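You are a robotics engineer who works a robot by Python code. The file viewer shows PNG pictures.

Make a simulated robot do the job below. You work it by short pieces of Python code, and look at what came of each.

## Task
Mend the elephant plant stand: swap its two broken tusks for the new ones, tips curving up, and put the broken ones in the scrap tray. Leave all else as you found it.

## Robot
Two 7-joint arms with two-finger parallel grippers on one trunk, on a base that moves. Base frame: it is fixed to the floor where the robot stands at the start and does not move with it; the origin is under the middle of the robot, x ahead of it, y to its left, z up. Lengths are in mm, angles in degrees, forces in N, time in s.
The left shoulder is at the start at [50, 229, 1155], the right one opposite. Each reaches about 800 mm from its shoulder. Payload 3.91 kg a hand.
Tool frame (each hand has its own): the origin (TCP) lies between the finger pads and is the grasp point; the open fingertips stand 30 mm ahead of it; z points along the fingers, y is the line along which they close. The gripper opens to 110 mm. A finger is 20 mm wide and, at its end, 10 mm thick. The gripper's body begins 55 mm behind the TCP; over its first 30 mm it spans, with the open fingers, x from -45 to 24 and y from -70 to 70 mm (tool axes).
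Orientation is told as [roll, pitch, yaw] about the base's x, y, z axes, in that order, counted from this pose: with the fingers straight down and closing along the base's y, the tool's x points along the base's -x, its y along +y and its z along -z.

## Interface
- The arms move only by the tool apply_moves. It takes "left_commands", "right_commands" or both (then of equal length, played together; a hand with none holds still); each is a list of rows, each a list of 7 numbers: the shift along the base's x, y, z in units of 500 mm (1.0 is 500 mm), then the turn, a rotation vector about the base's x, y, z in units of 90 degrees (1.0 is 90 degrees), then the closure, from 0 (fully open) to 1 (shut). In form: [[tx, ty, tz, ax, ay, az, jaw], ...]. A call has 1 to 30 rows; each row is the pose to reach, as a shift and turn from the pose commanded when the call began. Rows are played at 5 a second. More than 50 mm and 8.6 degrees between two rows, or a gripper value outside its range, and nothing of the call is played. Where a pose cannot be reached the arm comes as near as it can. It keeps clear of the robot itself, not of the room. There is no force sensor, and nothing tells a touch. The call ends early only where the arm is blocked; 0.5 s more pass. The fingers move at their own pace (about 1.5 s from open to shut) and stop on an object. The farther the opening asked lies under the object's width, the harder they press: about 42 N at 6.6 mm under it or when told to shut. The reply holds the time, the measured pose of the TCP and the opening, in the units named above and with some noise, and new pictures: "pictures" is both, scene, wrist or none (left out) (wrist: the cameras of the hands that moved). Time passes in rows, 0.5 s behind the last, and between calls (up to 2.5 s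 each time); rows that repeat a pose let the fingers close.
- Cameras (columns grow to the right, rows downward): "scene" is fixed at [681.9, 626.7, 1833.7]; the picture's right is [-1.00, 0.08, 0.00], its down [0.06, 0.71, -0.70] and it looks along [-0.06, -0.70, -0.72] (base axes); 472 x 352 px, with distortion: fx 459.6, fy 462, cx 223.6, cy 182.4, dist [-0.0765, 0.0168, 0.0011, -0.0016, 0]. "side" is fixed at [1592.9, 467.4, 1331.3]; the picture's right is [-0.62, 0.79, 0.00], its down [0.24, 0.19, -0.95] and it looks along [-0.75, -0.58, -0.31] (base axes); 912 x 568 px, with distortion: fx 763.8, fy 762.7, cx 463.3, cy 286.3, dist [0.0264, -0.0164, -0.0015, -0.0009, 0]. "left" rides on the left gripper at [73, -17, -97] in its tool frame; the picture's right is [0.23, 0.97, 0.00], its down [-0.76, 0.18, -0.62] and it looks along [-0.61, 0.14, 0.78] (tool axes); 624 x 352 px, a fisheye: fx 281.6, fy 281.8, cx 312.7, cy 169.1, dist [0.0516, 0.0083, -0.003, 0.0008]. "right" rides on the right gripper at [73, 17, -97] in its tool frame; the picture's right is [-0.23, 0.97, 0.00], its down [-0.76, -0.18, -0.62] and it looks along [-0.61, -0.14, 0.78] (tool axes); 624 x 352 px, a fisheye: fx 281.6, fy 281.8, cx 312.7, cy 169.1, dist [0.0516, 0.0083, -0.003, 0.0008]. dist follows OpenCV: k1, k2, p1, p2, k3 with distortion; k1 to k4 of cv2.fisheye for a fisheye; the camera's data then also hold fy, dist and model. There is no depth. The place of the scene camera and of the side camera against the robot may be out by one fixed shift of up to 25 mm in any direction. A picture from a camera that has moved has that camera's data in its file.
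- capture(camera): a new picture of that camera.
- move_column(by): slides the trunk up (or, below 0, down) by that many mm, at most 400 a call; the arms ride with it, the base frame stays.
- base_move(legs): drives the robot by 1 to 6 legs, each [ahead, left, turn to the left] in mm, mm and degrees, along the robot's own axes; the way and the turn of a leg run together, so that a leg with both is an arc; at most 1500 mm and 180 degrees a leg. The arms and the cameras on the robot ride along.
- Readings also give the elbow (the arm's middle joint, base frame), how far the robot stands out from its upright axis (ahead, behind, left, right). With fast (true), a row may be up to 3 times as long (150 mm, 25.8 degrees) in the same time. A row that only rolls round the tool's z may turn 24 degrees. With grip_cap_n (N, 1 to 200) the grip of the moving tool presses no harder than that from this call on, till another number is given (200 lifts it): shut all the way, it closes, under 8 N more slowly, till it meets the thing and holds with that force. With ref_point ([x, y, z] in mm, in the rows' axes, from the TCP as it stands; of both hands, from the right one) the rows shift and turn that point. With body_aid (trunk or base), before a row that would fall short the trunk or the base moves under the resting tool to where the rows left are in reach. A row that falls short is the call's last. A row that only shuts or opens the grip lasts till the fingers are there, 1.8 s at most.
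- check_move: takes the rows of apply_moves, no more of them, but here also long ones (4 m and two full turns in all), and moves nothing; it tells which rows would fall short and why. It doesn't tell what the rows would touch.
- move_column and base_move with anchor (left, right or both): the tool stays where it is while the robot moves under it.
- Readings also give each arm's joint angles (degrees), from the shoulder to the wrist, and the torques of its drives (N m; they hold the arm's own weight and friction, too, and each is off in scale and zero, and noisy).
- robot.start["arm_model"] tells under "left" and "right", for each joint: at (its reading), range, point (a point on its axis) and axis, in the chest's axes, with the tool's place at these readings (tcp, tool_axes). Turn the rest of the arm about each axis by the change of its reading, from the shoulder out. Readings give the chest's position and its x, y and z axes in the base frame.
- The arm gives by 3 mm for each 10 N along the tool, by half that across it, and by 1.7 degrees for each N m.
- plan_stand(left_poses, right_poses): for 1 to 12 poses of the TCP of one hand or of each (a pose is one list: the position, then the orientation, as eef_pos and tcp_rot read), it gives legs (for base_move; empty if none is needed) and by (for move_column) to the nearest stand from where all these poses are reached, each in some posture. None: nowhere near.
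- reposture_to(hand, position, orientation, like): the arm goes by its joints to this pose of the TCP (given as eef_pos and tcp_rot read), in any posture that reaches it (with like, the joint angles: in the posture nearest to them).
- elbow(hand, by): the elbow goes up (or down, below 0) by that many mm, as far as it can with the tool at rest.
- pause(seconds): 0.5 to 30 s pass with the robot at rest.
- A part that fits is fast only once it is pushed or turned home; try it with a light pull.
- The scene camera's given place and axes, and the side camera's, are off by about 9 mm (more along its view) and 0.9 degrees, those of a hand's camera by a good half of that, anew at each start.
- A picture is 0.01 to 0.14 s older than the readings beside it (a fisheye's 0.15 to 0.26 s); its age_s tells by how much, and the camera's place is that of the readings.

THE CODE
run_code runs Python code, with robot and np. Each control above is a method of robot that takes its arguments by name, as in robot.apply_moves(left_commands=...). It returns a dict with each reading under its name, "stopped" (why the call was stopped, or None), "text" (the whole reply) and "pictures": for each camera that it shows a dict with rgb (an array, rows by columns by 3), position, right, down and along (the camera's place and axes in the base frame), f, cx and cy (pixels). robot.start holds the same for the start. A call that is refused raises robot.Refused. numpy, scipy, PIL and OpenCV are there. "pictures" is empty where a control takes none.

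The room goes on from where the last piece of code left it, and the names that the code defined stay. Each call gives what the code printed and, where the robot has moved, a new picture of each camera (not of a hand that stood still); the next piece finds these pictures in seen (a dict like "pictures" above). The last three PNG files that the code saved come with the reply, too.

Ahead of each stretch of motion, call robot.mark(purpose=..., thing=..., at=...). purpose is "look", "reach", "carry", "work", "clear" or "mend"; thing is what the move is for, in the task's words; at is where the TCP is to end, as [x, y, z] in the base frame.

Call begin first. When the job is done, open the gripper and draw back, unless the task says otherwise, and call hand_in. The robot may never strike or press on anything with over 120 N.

Request:
begin()

```text
The code runs in /workdir/runs/start0.
time_s: 0.0
left_eef_pos: [407.6, 85.7, 1134.9]
left_tcp_rot: [0.1, 0.0, 0.2]
left_grip_width: 109.8
left_joint angles: [113.3, 29.4, -87.4, 100.5, -67.2, 99.7, -106.4]
left_joint torques: [12.05, -0.38, 4.5, -3.77, -0.09, -0.07, -0.14]
left_elbow: [307.5, 361.7, 1267.4]
right_eef_pos: [373.8, -237.5, 1099.6]
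right_tcp_rot: [0.0, 0.0, 0.0]
right_grip_width: 110.1
right_joint angles: [87.9, 55.0, -60.4, 117.5, -77.4, 115.2, -115.0]
right_joint torques: [9.92, 0.25, 5.22, -1.35, 0.0, 0.08, 0.02]
right_elbow: [239.4, -475.0, 1157.6]
trunk travel left (down, up): [-375.0, 128.0]
robot x, y, heading: [-2.2, 2.3, 0.1]
stands out: [453.0, 295.0, 422.0, 543.0]
chest position: [0.1, 0.0, 1155.1]
chest axes: [[1.0, 0.0, 0.0], [0.0, 1.0, 0.0], [0.0, 0.0, 1.0]]
at 0 s; pictures: scene, right, left, side
```

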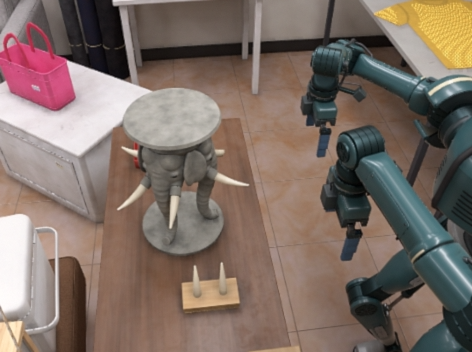

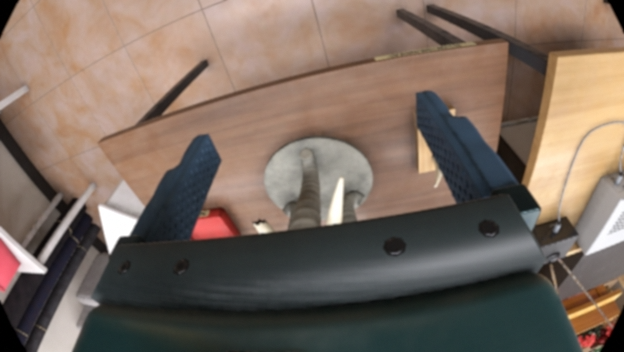

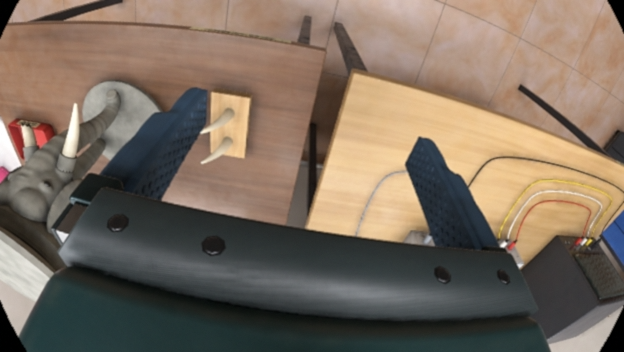

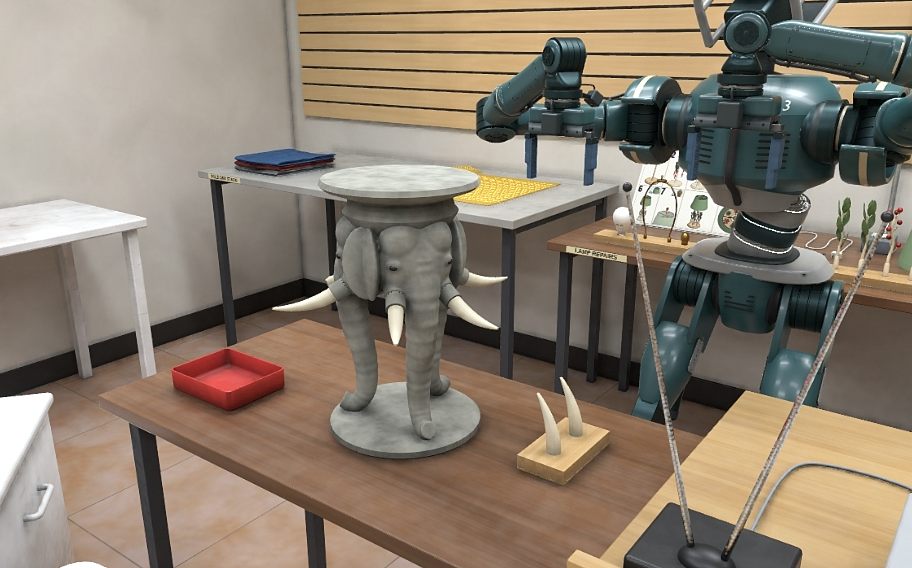

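```python
import cv2, json
from PIL import Image
st=robot.start
print(st.keys())
for k,p in st['pictures'].items():
    print(k,{a:(b if a!='rgb' else b.shape) for a,b in p.items()})
print(st['arm_model'])
def crop(p,box,s,name):
    im=Image.fromarray(p['rgb']).crop(box)
    im=im.resize((int(im.width*s),int(im.height*s)),Image.BICUBIC); im.save(name)
P0=st['pictures']
crop(P0['scene'],(100,70,280,330),5,'a.png')
crop(P0['side'],(260,150,620,500),3.5,'b.png')
crop(P0['left'],(0,60,280,260),4,'c.png')
```

```text
dict_keys(['stopped', 'text', 'time_s', 'left_eef_pos', 'left_tcp_rot', 'left_grip_width', 'left_joint angles', 'left_joint torques', 'left_elbow', 'right_eef_pos', 'right_tcp_rot', 'right_grip_width', 'right_joint angles', 'right_joint torques', 'right_elbow', 'trunk travel left (down, up)', 'robot x, y, heading', 'stands out', 'chest position', 'chest axes', 'pictures', 'arm_model'])
scene {'position': array([ 681.9,  626.7, 1833.7]), 'right': array([-0.9968,  0.0805,  0.    ]), 'down': array([ 0.0576,  0.7132, -0.6986]), 'along': array([-0.0563, -0.6963, -0.7155]), 'f': 459.6, 'cx': 223.6, 'cy': 182.4, 'fy': 462.0, 'dist': array([-0.0765,  0.0168,  0.0011, -0.0016,  0.    ]), 'model': 'radial', 'age_s': 0.062, 'rgb': (352, 472, 3)}
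right {'position': array([ 300.4, -219.6, 1195.8]), 'right': array([0.2276, 0.9738, 0.0019]), 'down': array([ 0.7606, -0.179 ,  0.624 ]), 'along': array([ 0.608 , -0.1406, -0.7814]), 'f': 281.6, 'cx': 312.7, 'cy': 169.1, 'fy': 281.8, 'dist': array([ 0.0516,  0.0083, -0.003 ,  0.0008]), 'model': 'fisheye', 'age_s': 0.2, 'rgb': (352, 624, 3)}
left {'position': array([ 335.4,   70.5, 1232.7]), 'right': array([-2.280e-01,  9.737e-01, -3.000e-04]), 'down': array([0.7609, 0.1784, 0.6238]), 'along': array([ 0.6075,  0.142 , -0.7816]), 'f': 281.6, 'cx': 312.7, 'cy': 169.1, 'fy': 281.8, 'dist': array([ 0.0516,  0.0083, -0.003 ,  0.0008]), 'model': 'fisheye', 'age_s': 0.183, 'rgb': (352, 624, 3)}
side {'position': array([1592.9,  467.4, 1331.3]), 'right': array([-0.6152,  0.7884,  0.    ]), 'down': array([ 0.2442,  0.1906, -0.9508]), 'along': array([-0.7496, -0.585 , -0.3097]), 'f': 763.8, 'cx': 463.3, 'cy': 286.3, 'fy': 762.7, 'dist': array([ 0.0264, -0.0164, -0.0015, -0.0009,  0.    ]), 'model': 'radial', 'age_s': 0.073, 'rgb': (568, 912, 3)}
{'left': {'at': [113.34, 29.41, -87.39, 100.51, -67.17, 99.7, -106.36], 'range': [[-66.0, 170.0], [-23.0, 147.0], [-147.0, 147.0], [2.0, 144.0], [-164.0, 164.0], [-115.0, 115.0], [-172.0, 172.0]], 'point': [[50.0, 164.6, 0.0], [50.0, 229.0, 0.0], [124.4, 274.7, 32.1], [306.6, 363.8, 111.7], [350.7, 279.6, 135.6], [407.6, 86.7, 170.1], [407.7, 86.7, 115.1]], 'axis': [[0.0, -1.0, 0.0], [-0.3962, 0.0, 0.9182], [-0.7999, -0.491, -0.3451], [0.4163, -0.0397, -0.9084], [-0.2791, 0.9452, -0.1692], [0.9591, 0.2832, 0.0001], [-0.0003, 0.0007, 1.0]], 'slides': [False, False, False, False, False, False, False], 'tcp': [407.7, 86.6, -19.9], 'tool_axes': [[-1.0, -0.0017, -0.0003], [-0.0017, 1.0, -0.0007], [0.0003, -0.0007, -1.0]]}, 'right': {'at': [87.95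, 54.96, -60.37, 117.45, -77.38, 115.16, -114.97], 'range': [[-66.0, 170.0], [-23.0, 147.0], [-147.0, 147.0], [2.0, 144.0], [-164.0, 164.0], [-115.0, 115.0], [-172.0, 172.0]], 'point': [[50.0, -164.6, 0.0], [50.0, -229.0, 0.0], [103.4, -305.1, -1.9], [242.5, -472.8, 3.0], [296.1, -404.0, 47.8], [374.1, -236.6, 134.6], [374.1, -236.6, 79.6]], 'axis': [[0.0, -1.0, 0.0], [-0.0358, 0.0, -0.9994], [0.5738, -0.8187, -0.0206], [-0.3734, -0.2839, 0.8832], [0.3823, 0.8203, 0.4253], [-0.9064, 0.4224, 0.0], [0.0001, 0.0002, -1.0]], 'slides': [False, False, False, False, False, False, False], 'tcp': [374.1, -236.6, -55.4], 'tool_axes': [[-1.0, 0.0002, -0.0001], [0.0002, 1.0, 0.0002], [0.0001, 0.0002, -1.0]]}}
at 0 s; pictures: a.png, b.png, c.png
```

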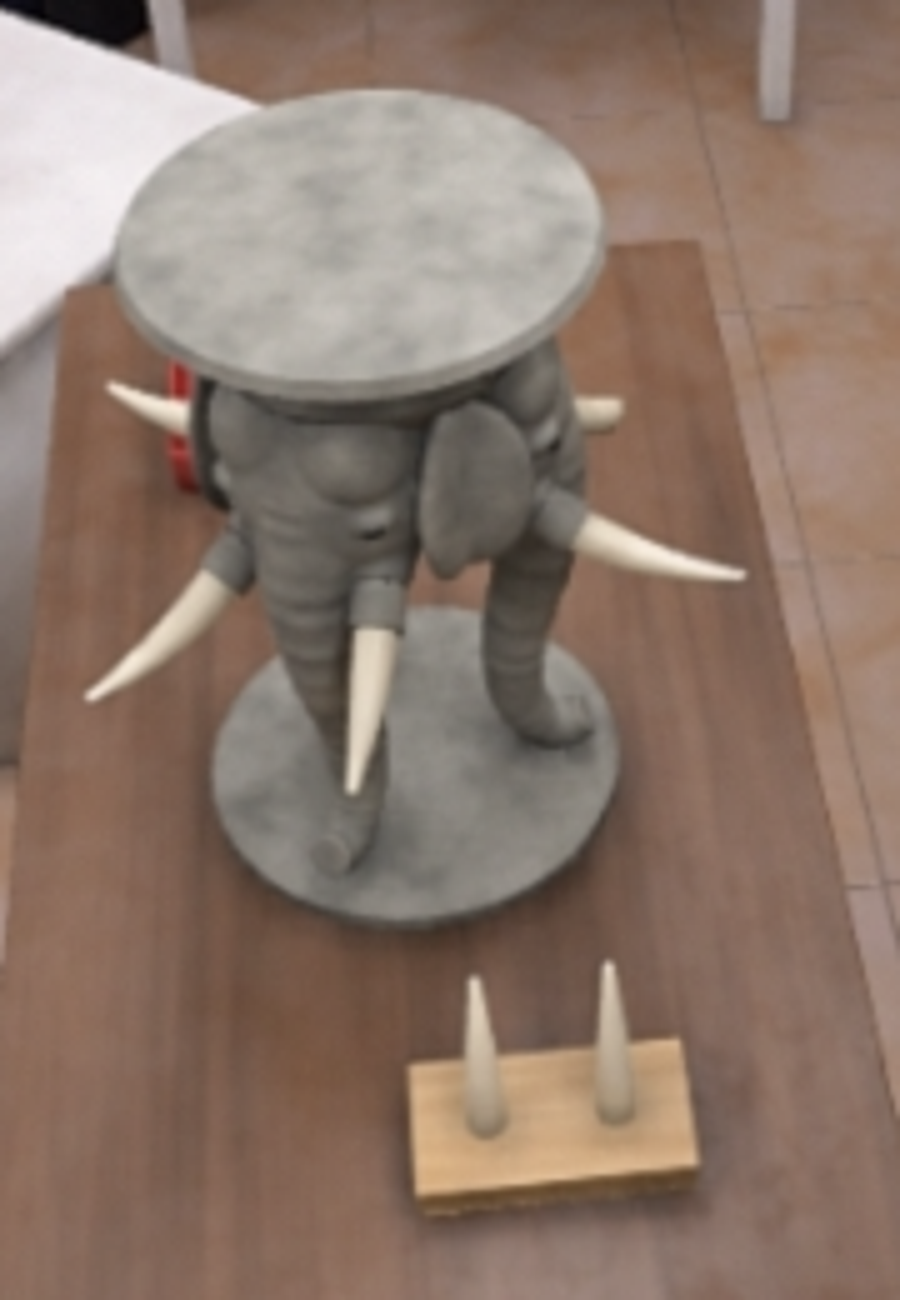

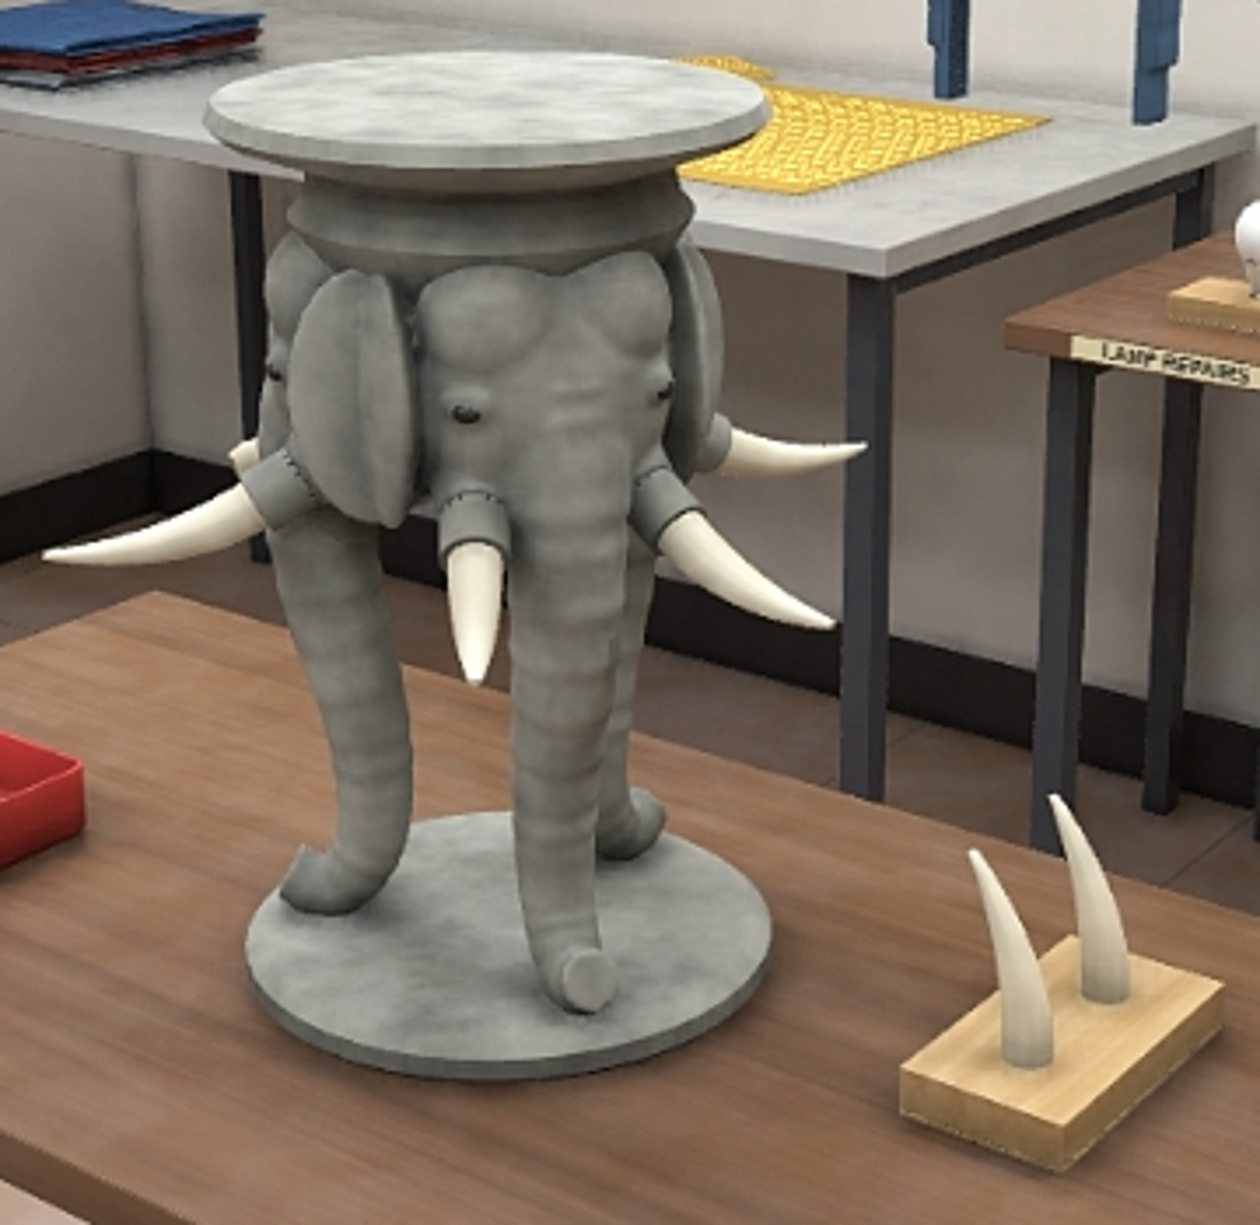

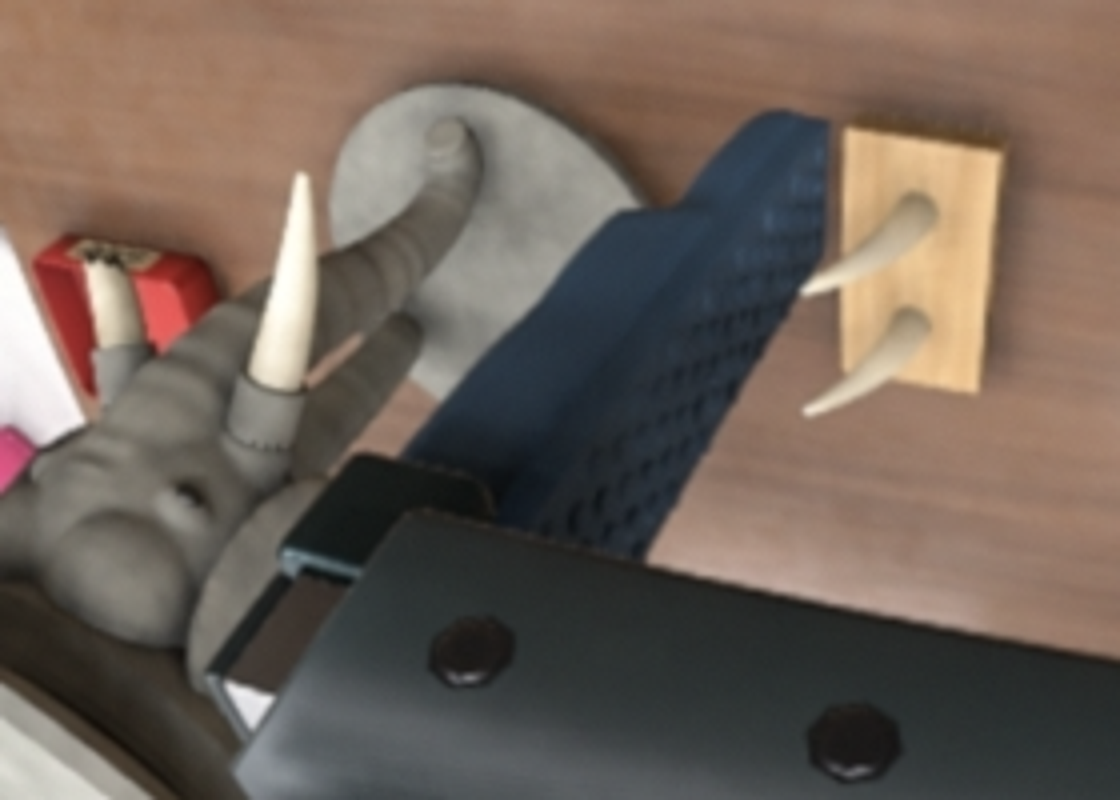

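```python
from scipy.spatial.transform import Rotation as Rot
from scipy.optimize import least_squares
np.set_printoptions(precision=1,suppress=True,linewidth=160)
def K_(p): return np.array([[p['f'],0,p['cx']],[0,p['fy'],p['cy']],[0,0,1.]])
def Rc(p):
    R=np.array([p['right'],p['down'],p['along']],float)
    U,_,Vt=np.linalg.svd(R); return U@Vt
def ray(p,uv):
    a=np.array([[uv]],float)
    if p['model']=='fisheye': n=cv2.fisheye.undistortPoints(a,K_(p),np.array(p['dist'],float))[0,0]
    else: n=cv2.undistortPoints(a,K_(p),np.array(p['dist'],float))[0,0]
    d=Rc(p).T@np.array([n[0],n[1],1]); return np.array(p['position'],float),d/np.linalg.norm(d)
def proj(p,X):
    X=np.atleast_2d(np.array(X,float)); c=(X-p['position'])@Rc(p).T
    if p['model']=='fisheye':
        r=np.hypot(c[:,0],c[:,1]); th=np.arctan2(r,c[:,2]); k=p['dist']
        td=th*(1+k[0]*th**2+k[1]*th**4+k[2]*th**6+k[3]*th**8); s=td/np.maximum(r,1e-9)
        return np.c_[p['f']*c[:,0]*s+p['cx'],p['fy']*c[:,1]*s+p['cy']]
    return cv2.projectPoints(c,np.zeros(3),np.zeros(3),K_(p),np.array(p['dist'],float))[0][:,0]
def tri(obs):
    A=np.zeros((3,3));b=np.zeros(3);rs=[]
    for p,uv in obs:
        o,d=ray(p,uv);M=np.eye(3)-np.outer(d,d);A+=M;b+=M@o;rs.append((o,M))
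    X=np.linalg.solve(A,b)
    return X,np.array([np.linalg.norm(M@(X-o)) for o,M in rs])
def onz(p,uv,z):
    o,d=ray(p,uv); return o+d*(z-o[2])/d[2]
sc,sd,lf,rt=P0['scene'],P0['side'],P0['left'],P0['right']
A=lambda x,y:(100+(x+.5)/5-.5,70+(y+.5)/5-.5)
B=lambda x,y:(260+(x+.5)/3.5-.5,150+(y+.5)/3.5-.5)
C=lambda x,y:((x+.5)/4-.5,60+(y+.5)/4-.5)
F={
'newtip_near':[(sc,A(608,961)),(sd,B(1055,796)),(lf,C(803,293))],
'newtip_far':[(sc,A(474,976)),(sd,B(975,851)),(lf,C(805,412))],
'newbase_near':[(sc,A(615,1110)),(sd,B(1106,993)),(lf,C(917,211))],
'newbase_far':[(sc,A(487,1122)),(sd,B(1028,1057)),(lf,C(911,326))],
'tipA':[(sc,A(746,575)),(sd,B(866,448)),(lf,C(302,173))],
'tipB':[(sc,A(352,794)),(sd,B(835,625))],
'tipC':[(sc,A(87,699)),(sd,B(474,685))],
'tipD':[(sc,A(108,385)),(sd,B(44,555))],
'sockA':[(sc,A(580,531)),(sd,B(727,450)),(lf,C(274,382))],
'sockB':[(sc,A(375,625)),(sd,B(680,531))],
'sockC':[(sc,A(220,582)),(sd,B(475,555))],
'blk1':[(sc,A(408,1065)),(sd,B(901,1068))],
'blk2':[(sc,A(681,1039)),(sd,B(1073,936)),(lf,C(845,127))],
'blk3':[(sc,A(699,1165)),(sd,B(1224,984)),(lf,C(1004,152))],
'blk4':[(sc,A(418,1198)),(sd,B(1062,1127)),(lf,C(979,392))],
'topc':[(sc,A(360,232)),(sd,B(488,98))],
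'basec':[(sc,A(415,760)),(sd,B(510,932))],
'tablec1':[(sc,A(699,241)),(sd,B(155,591))],
'tablec2':[(sc,A(66,289)),(sd,(98,397))],
'stub1':[(sc,A(622,410)),(lf,C(103,262))],
}
for k,v in F.items(): print(k,*tri(v))
crop(rt,(180,120,400,260),5,'a.png')
crop(sd,(150,320,320,430),6,'b.png')
crop(sd,(300,250,380,330),10,'c.png')
```

```text
newtip_near [630.4 -77.2 816.3] [ 4.4 12.1  8.4]
newtip_far [700.9 -75.5 815.7] [ 6.  12.1  7.4]
newbase_near [629.2 -44.8 726.2] [ 7.7 14.2  7.5]
newbase_far [700.3 -42.8 726.9] [ 7.8 13.8  6.7]
tipA [ 541.  -248.1  924.1] [ 2.7 11.3  8.8]
tipB [ 759.8 -112.   932.5] [8.2 8.2]
tipC [ 898.1 -184.2  933.3] [7.4 7.4]
tipD [ 906.  -430.8  934.2] [7. 7.]
sockA [ 629.5 -271.7  942.5] [3.6 7.8 5.6]
sockB [ 745.7 -206.4  950.6] [5.8 5.8]
sockC [ 829.4 -245.9  952.5] [8.3 8.3]
blk1 [745.5 -82.1 731.2] [10. 10.]
blk2 [589.  -86.2 725.4] [ 6.4 13.6  7.9]
blk3 [587.1  -5.6 726.8] [ 6.4 15.1  9.4]
blk4 [738.6  -1.6 725.6] [ 9.  15.2  7.1]
topc [ 740.3 -316.3 1123.9] [6.4 6.4]
basec [ 738.9 -312.8  717.9] [10.8 10.8]
tablec1 [ 503.1 -843.9  701.6] [10.5 10.5]
tablec2 [1005.5 -818.3  704.9] [9.1 9.1]
stub1 [ 599.3 -386.6  918.8] [2.7 2.7]
at 0 s; pictures: a.png, b.png, c.png
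```

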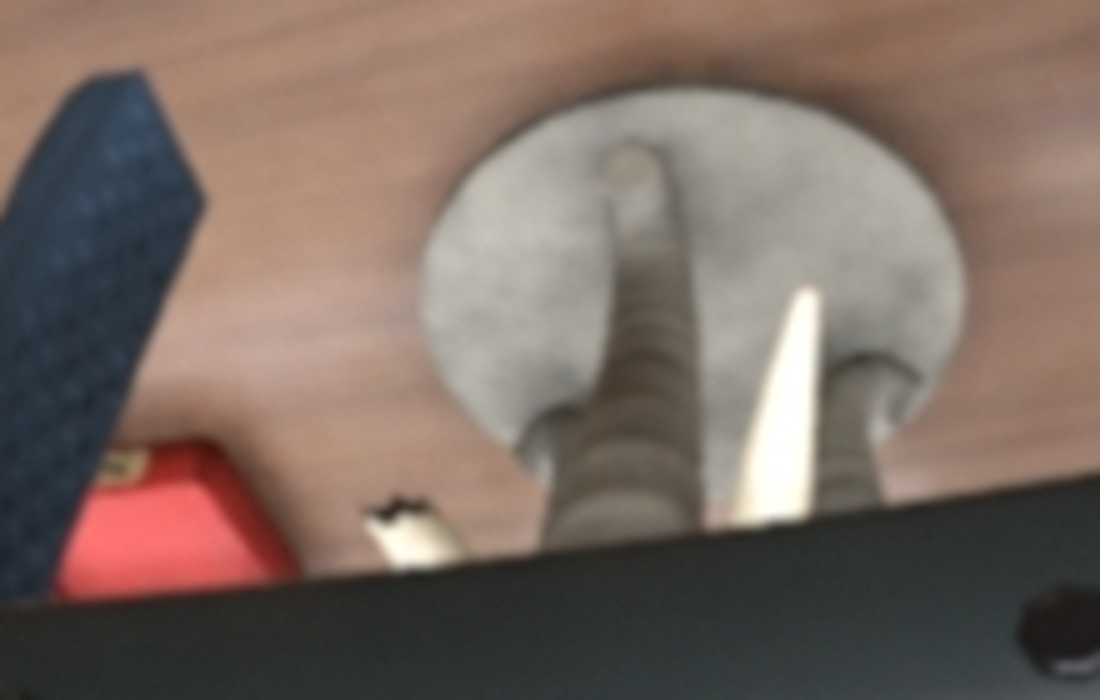

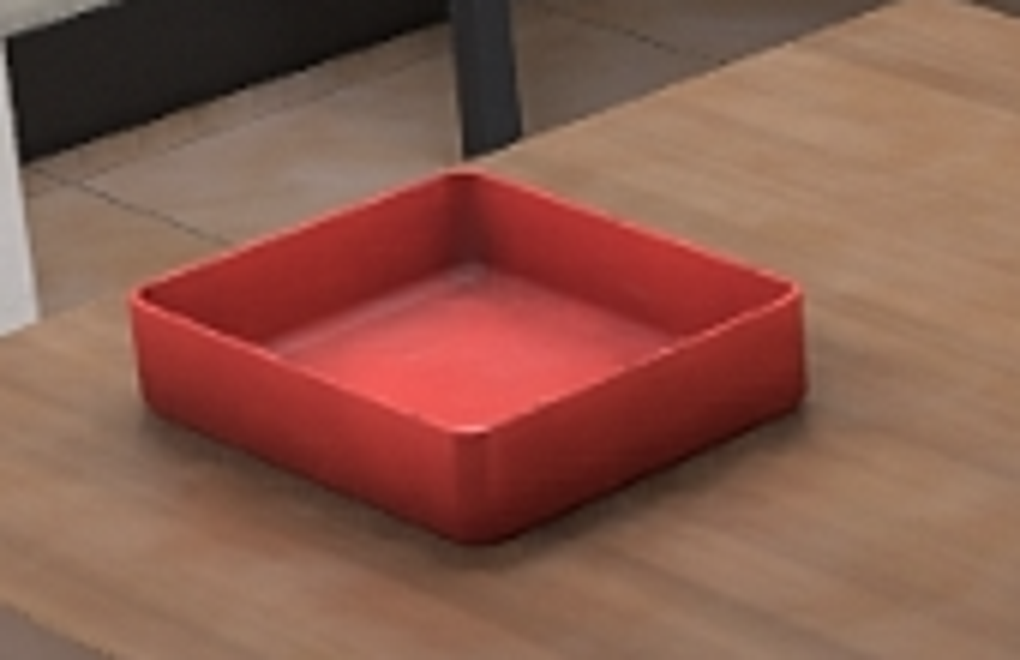

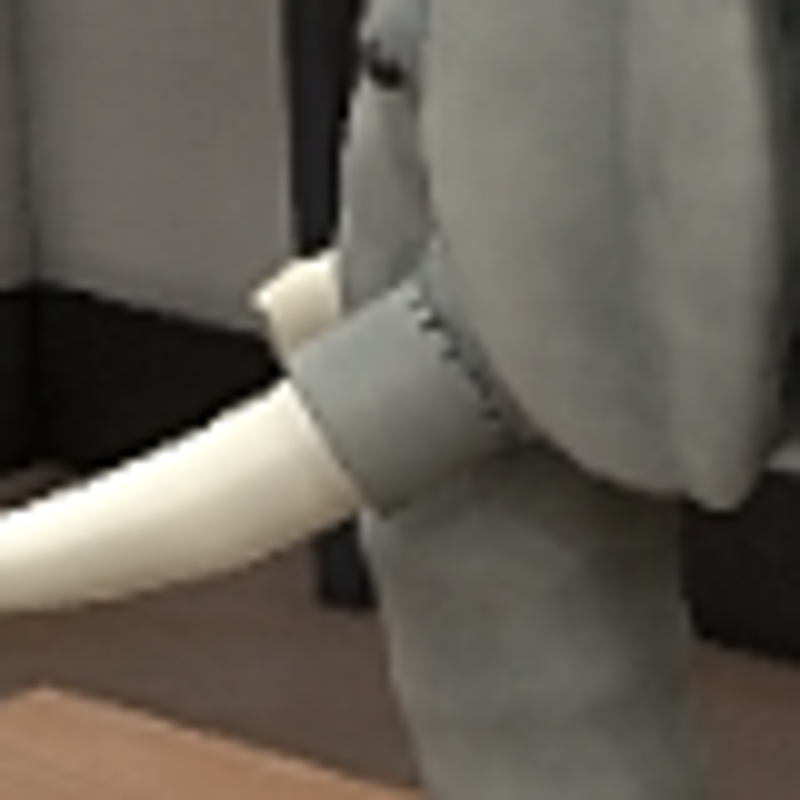

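```python
def cap(cam,n=6):
    ps=[];rs=[]
    for i in range(n):
        r=robot.capture(camera=cam); ps.append(r['pictures'][cam]); rs.append(r)
    p=dict(ps[-1])
    p['rgb']=np.clip(np.mean([q['rgb'].astype(float) for q in ps],0)+.5,0,255).astype(np.uint8)
    for k in ['position','right','down','along']: p[k]=np.mean([q[k] for q in ps],0)
    p['_all']=ps; p['_r']=rs
    return p
sc=cap('scene');sd=cap('side');lf=cap('left');rt=cap('right')
print(rt['_r'][0]['text']); print(rt['_r'][0].keys())
print(np.array([q['position'] for q in rt['_all']]))
print(np.array([q['along'] for q in rt['_all']])*1000)
def zoom(p,box,s,name,grid=10,pts=None,lines=None,gamma=1.0):
    x0,y0,x1,y1=box
    M=np.array([[s,0,-x0*s],[0,s,-y0*s]],float)
    im=cv2.warpAffine(p['rgb'],M,(int((x1-x0)*s),int((y1-y0)*s)),flags=cv2.INTER_CUBIC)
    if gamma!=1: im=(255*(im/255.)**gamma).astype(np.uint8)
    im=np.ascontiguousarray(im)
    if grid:
        for x in range(int(np.ceil(x0/grid))*grid,int(x1),grid):
            cv2.line(im,(int((x-x0)*s),0),(int((x-x0)*s),8),(255,255,0),1); cv2.putText(im,str(x),(int((x-x0)*s)-12,20),0,0.4,(255,255,0),1)
        for y in range(int(np.ceil(y0/grid))*grid,int(y1),grid):
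            cv2.line(im,(0,int((y-y0)*s)),(8,int((y-y0)*s)),(255,255,0),1); cv2.putText(im,str(y),(10,int((y-y0)*s)+4),0,0.4,(255,255,0),1)
    if pts is not None:
        for u in pts: cv2.circle(im,(int(round((u[0]-x0)*s)),int(round((u[1]-y0)*s))),2,(0,255,0),-1)
    if lines is not None:
        for L in lines:
            q=((np.array(L)-[x0,y0])*s*16).round().astype(np.int32); cv2.polylines(im,[q],False,(0,255,0),1,cv2.LINE_AA,4)
    if name: Image.fromarray(im).save(name)
    return im
zoom(sd,(510,20,830,220),4,'a.png',20)
zoom(sc,(280,30,400,280),5,'b.png',20)
zoom(sd,(500,365,630,495),8,'c.png',10)
```

```text
taken
dict_keys(['stopped', 'text', 'taken', 'pictures'])
[[ 300.4 -219.6 1195.8]
 [ 300.4 -219.6 1195.8]
 [ 300.4 -219.6 1195.8]
 [ 300.4 -219.6 1195.8]
 [ 300.4 -219.6 1195.8]
 [ 300.4 -219.6 1195.8]]
[[ 608.  -140.6 -781.4]
 [ 608.  -140.6 -781.4]
 [ 608.  -140.6 -781.4]
 [ 608.  -140.6 -781.4]
 [ 608.  -140.6 -781.4]
 [ 608.  -140.6 -781.4]]
at 0 s; pictures: a.png, b.png, c.png
```

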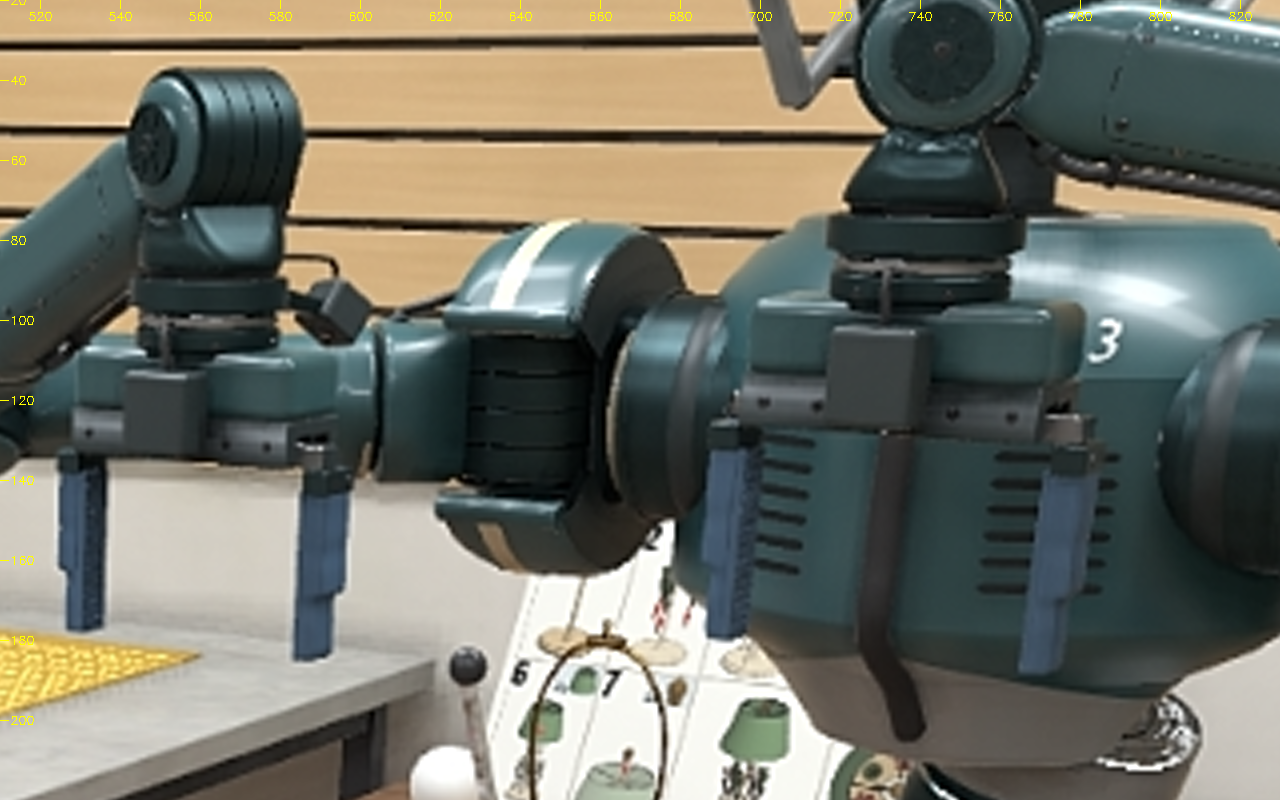

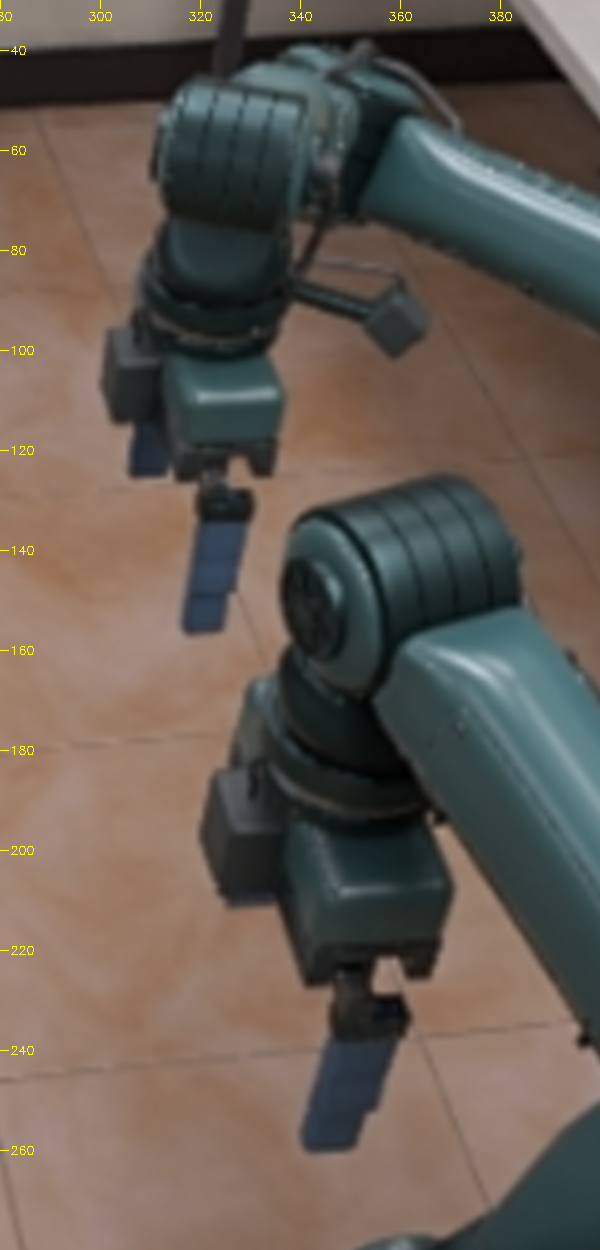

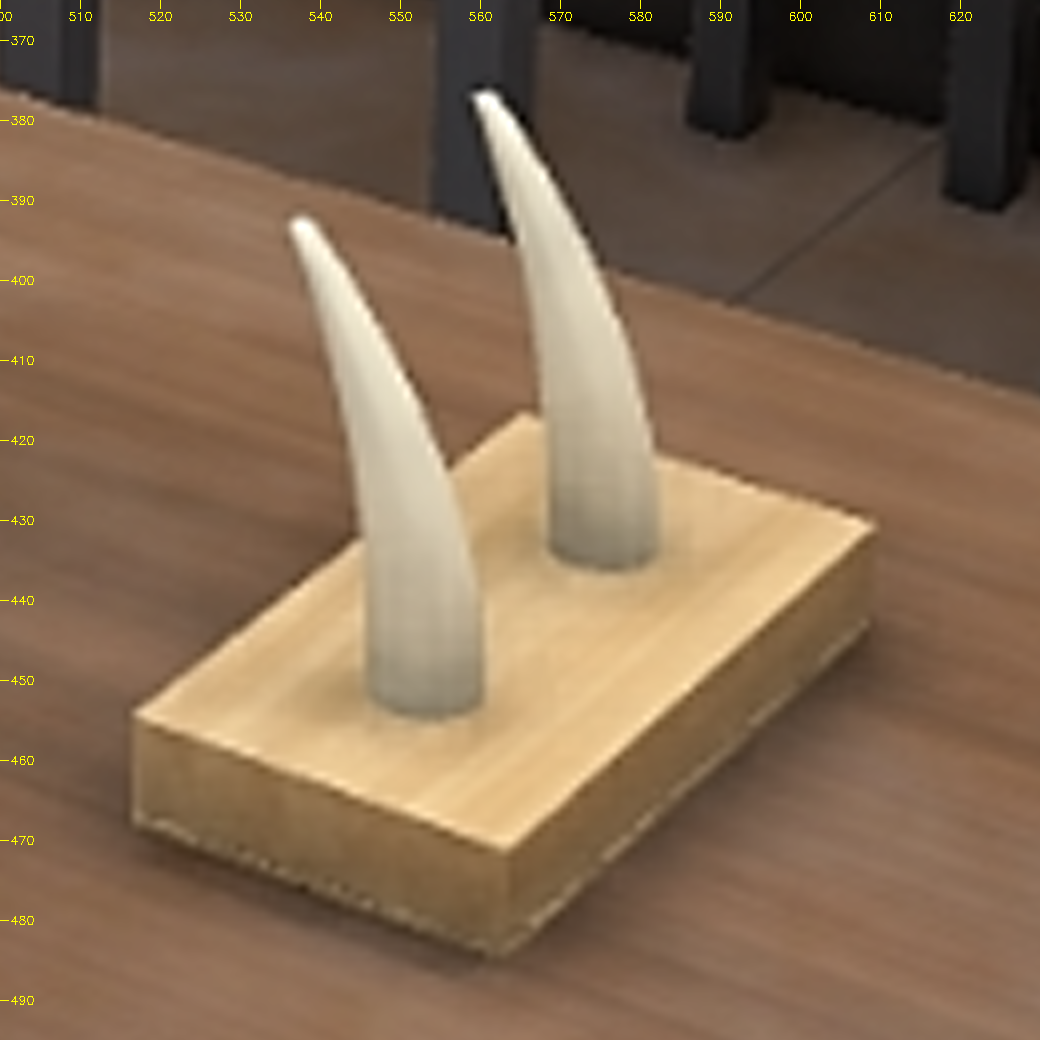

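```python
R0=np.diag([-1.,1,-1])
def Rtool(rpy): return Rot.from_euler('xyz',rpy,degrees=True).as_matrix()@R0
def rpy_of(R): return Rot.from_matrix(R@R0.T).as_euler('xyz',degrees=True)
def pose(r,h): return np.array(r[h+'_eef_pos'],float),Rtool(r[h+'_tcp_rot'])
def fingerlines(p,R,w):
    L=[]
    for s in (1,-1):
        y=s*w/2
        L.append(p+np.array([[10,y,-30],[10,y,30],[-10,y,30],[-10,y,-30]])@R.T)
        L.append(p+np.array([[10,y,30],[10,y+s*10,30],[10,y+s*10,10]])@R.T)
    return L
for h,c,n in (('right',rt,'a.png'),('left',lf,'b.png')):
    p,R=pose(st,h)
    print(h,R.T@(c['position']-p), (Rc(c)@R*1000))
    zoom(c,(130,60,500,230),4,n,20,lines=[proj(c,l) for l in fingerlines(p,R,110)],gamma=0.7)
```

```text
right [ 73.4  17.9 -96.2] [[-227.6  973.8   -1.9]
 [-760.6 -179.  -624. ]
 [-608.  -140.6  781.4]]
left [ 72.3 -14.8 -97.8] [[ 224.6  974.4    2. ]
 [-761.5  176.8 -623.5]
 [-607.9  138.5  781.8]]
at 0 s; pictures: a.png, b.png
```

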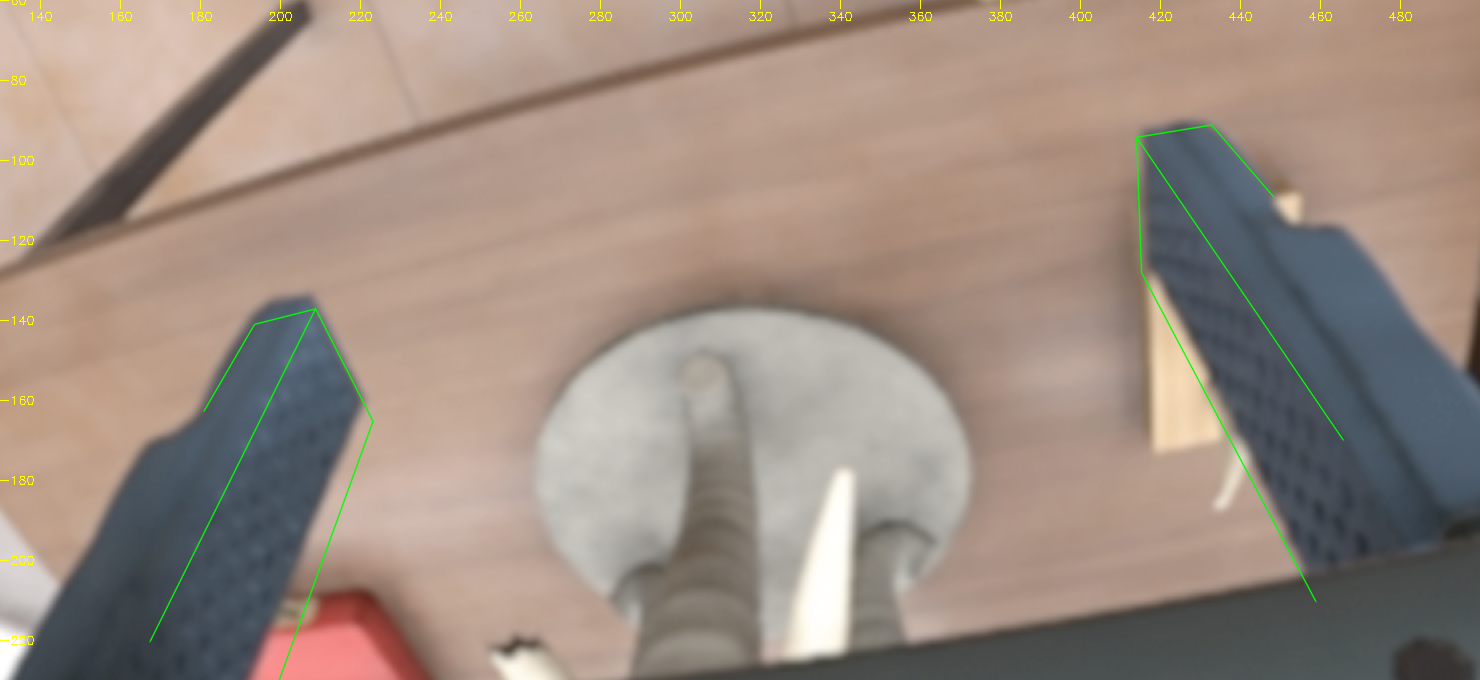

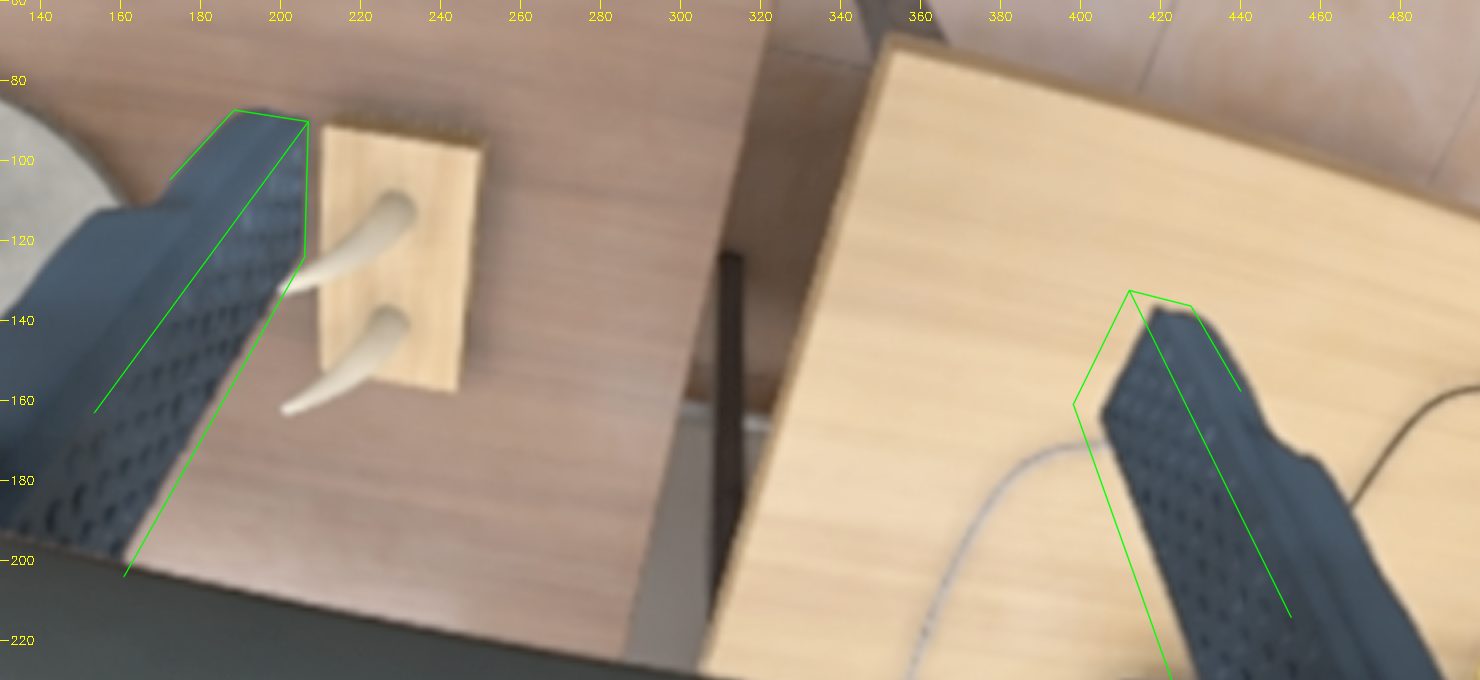

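```python
zoom(sd,(265,250,395,360),9,'a.png',10)
zoom(sd,(380,255,515,355),9,'b.png',10)
zoom(sc,(110,135,260,240),8,'c.png',10)
```

```text
at 0 s; pictures: a.png, b.png, c.png
```

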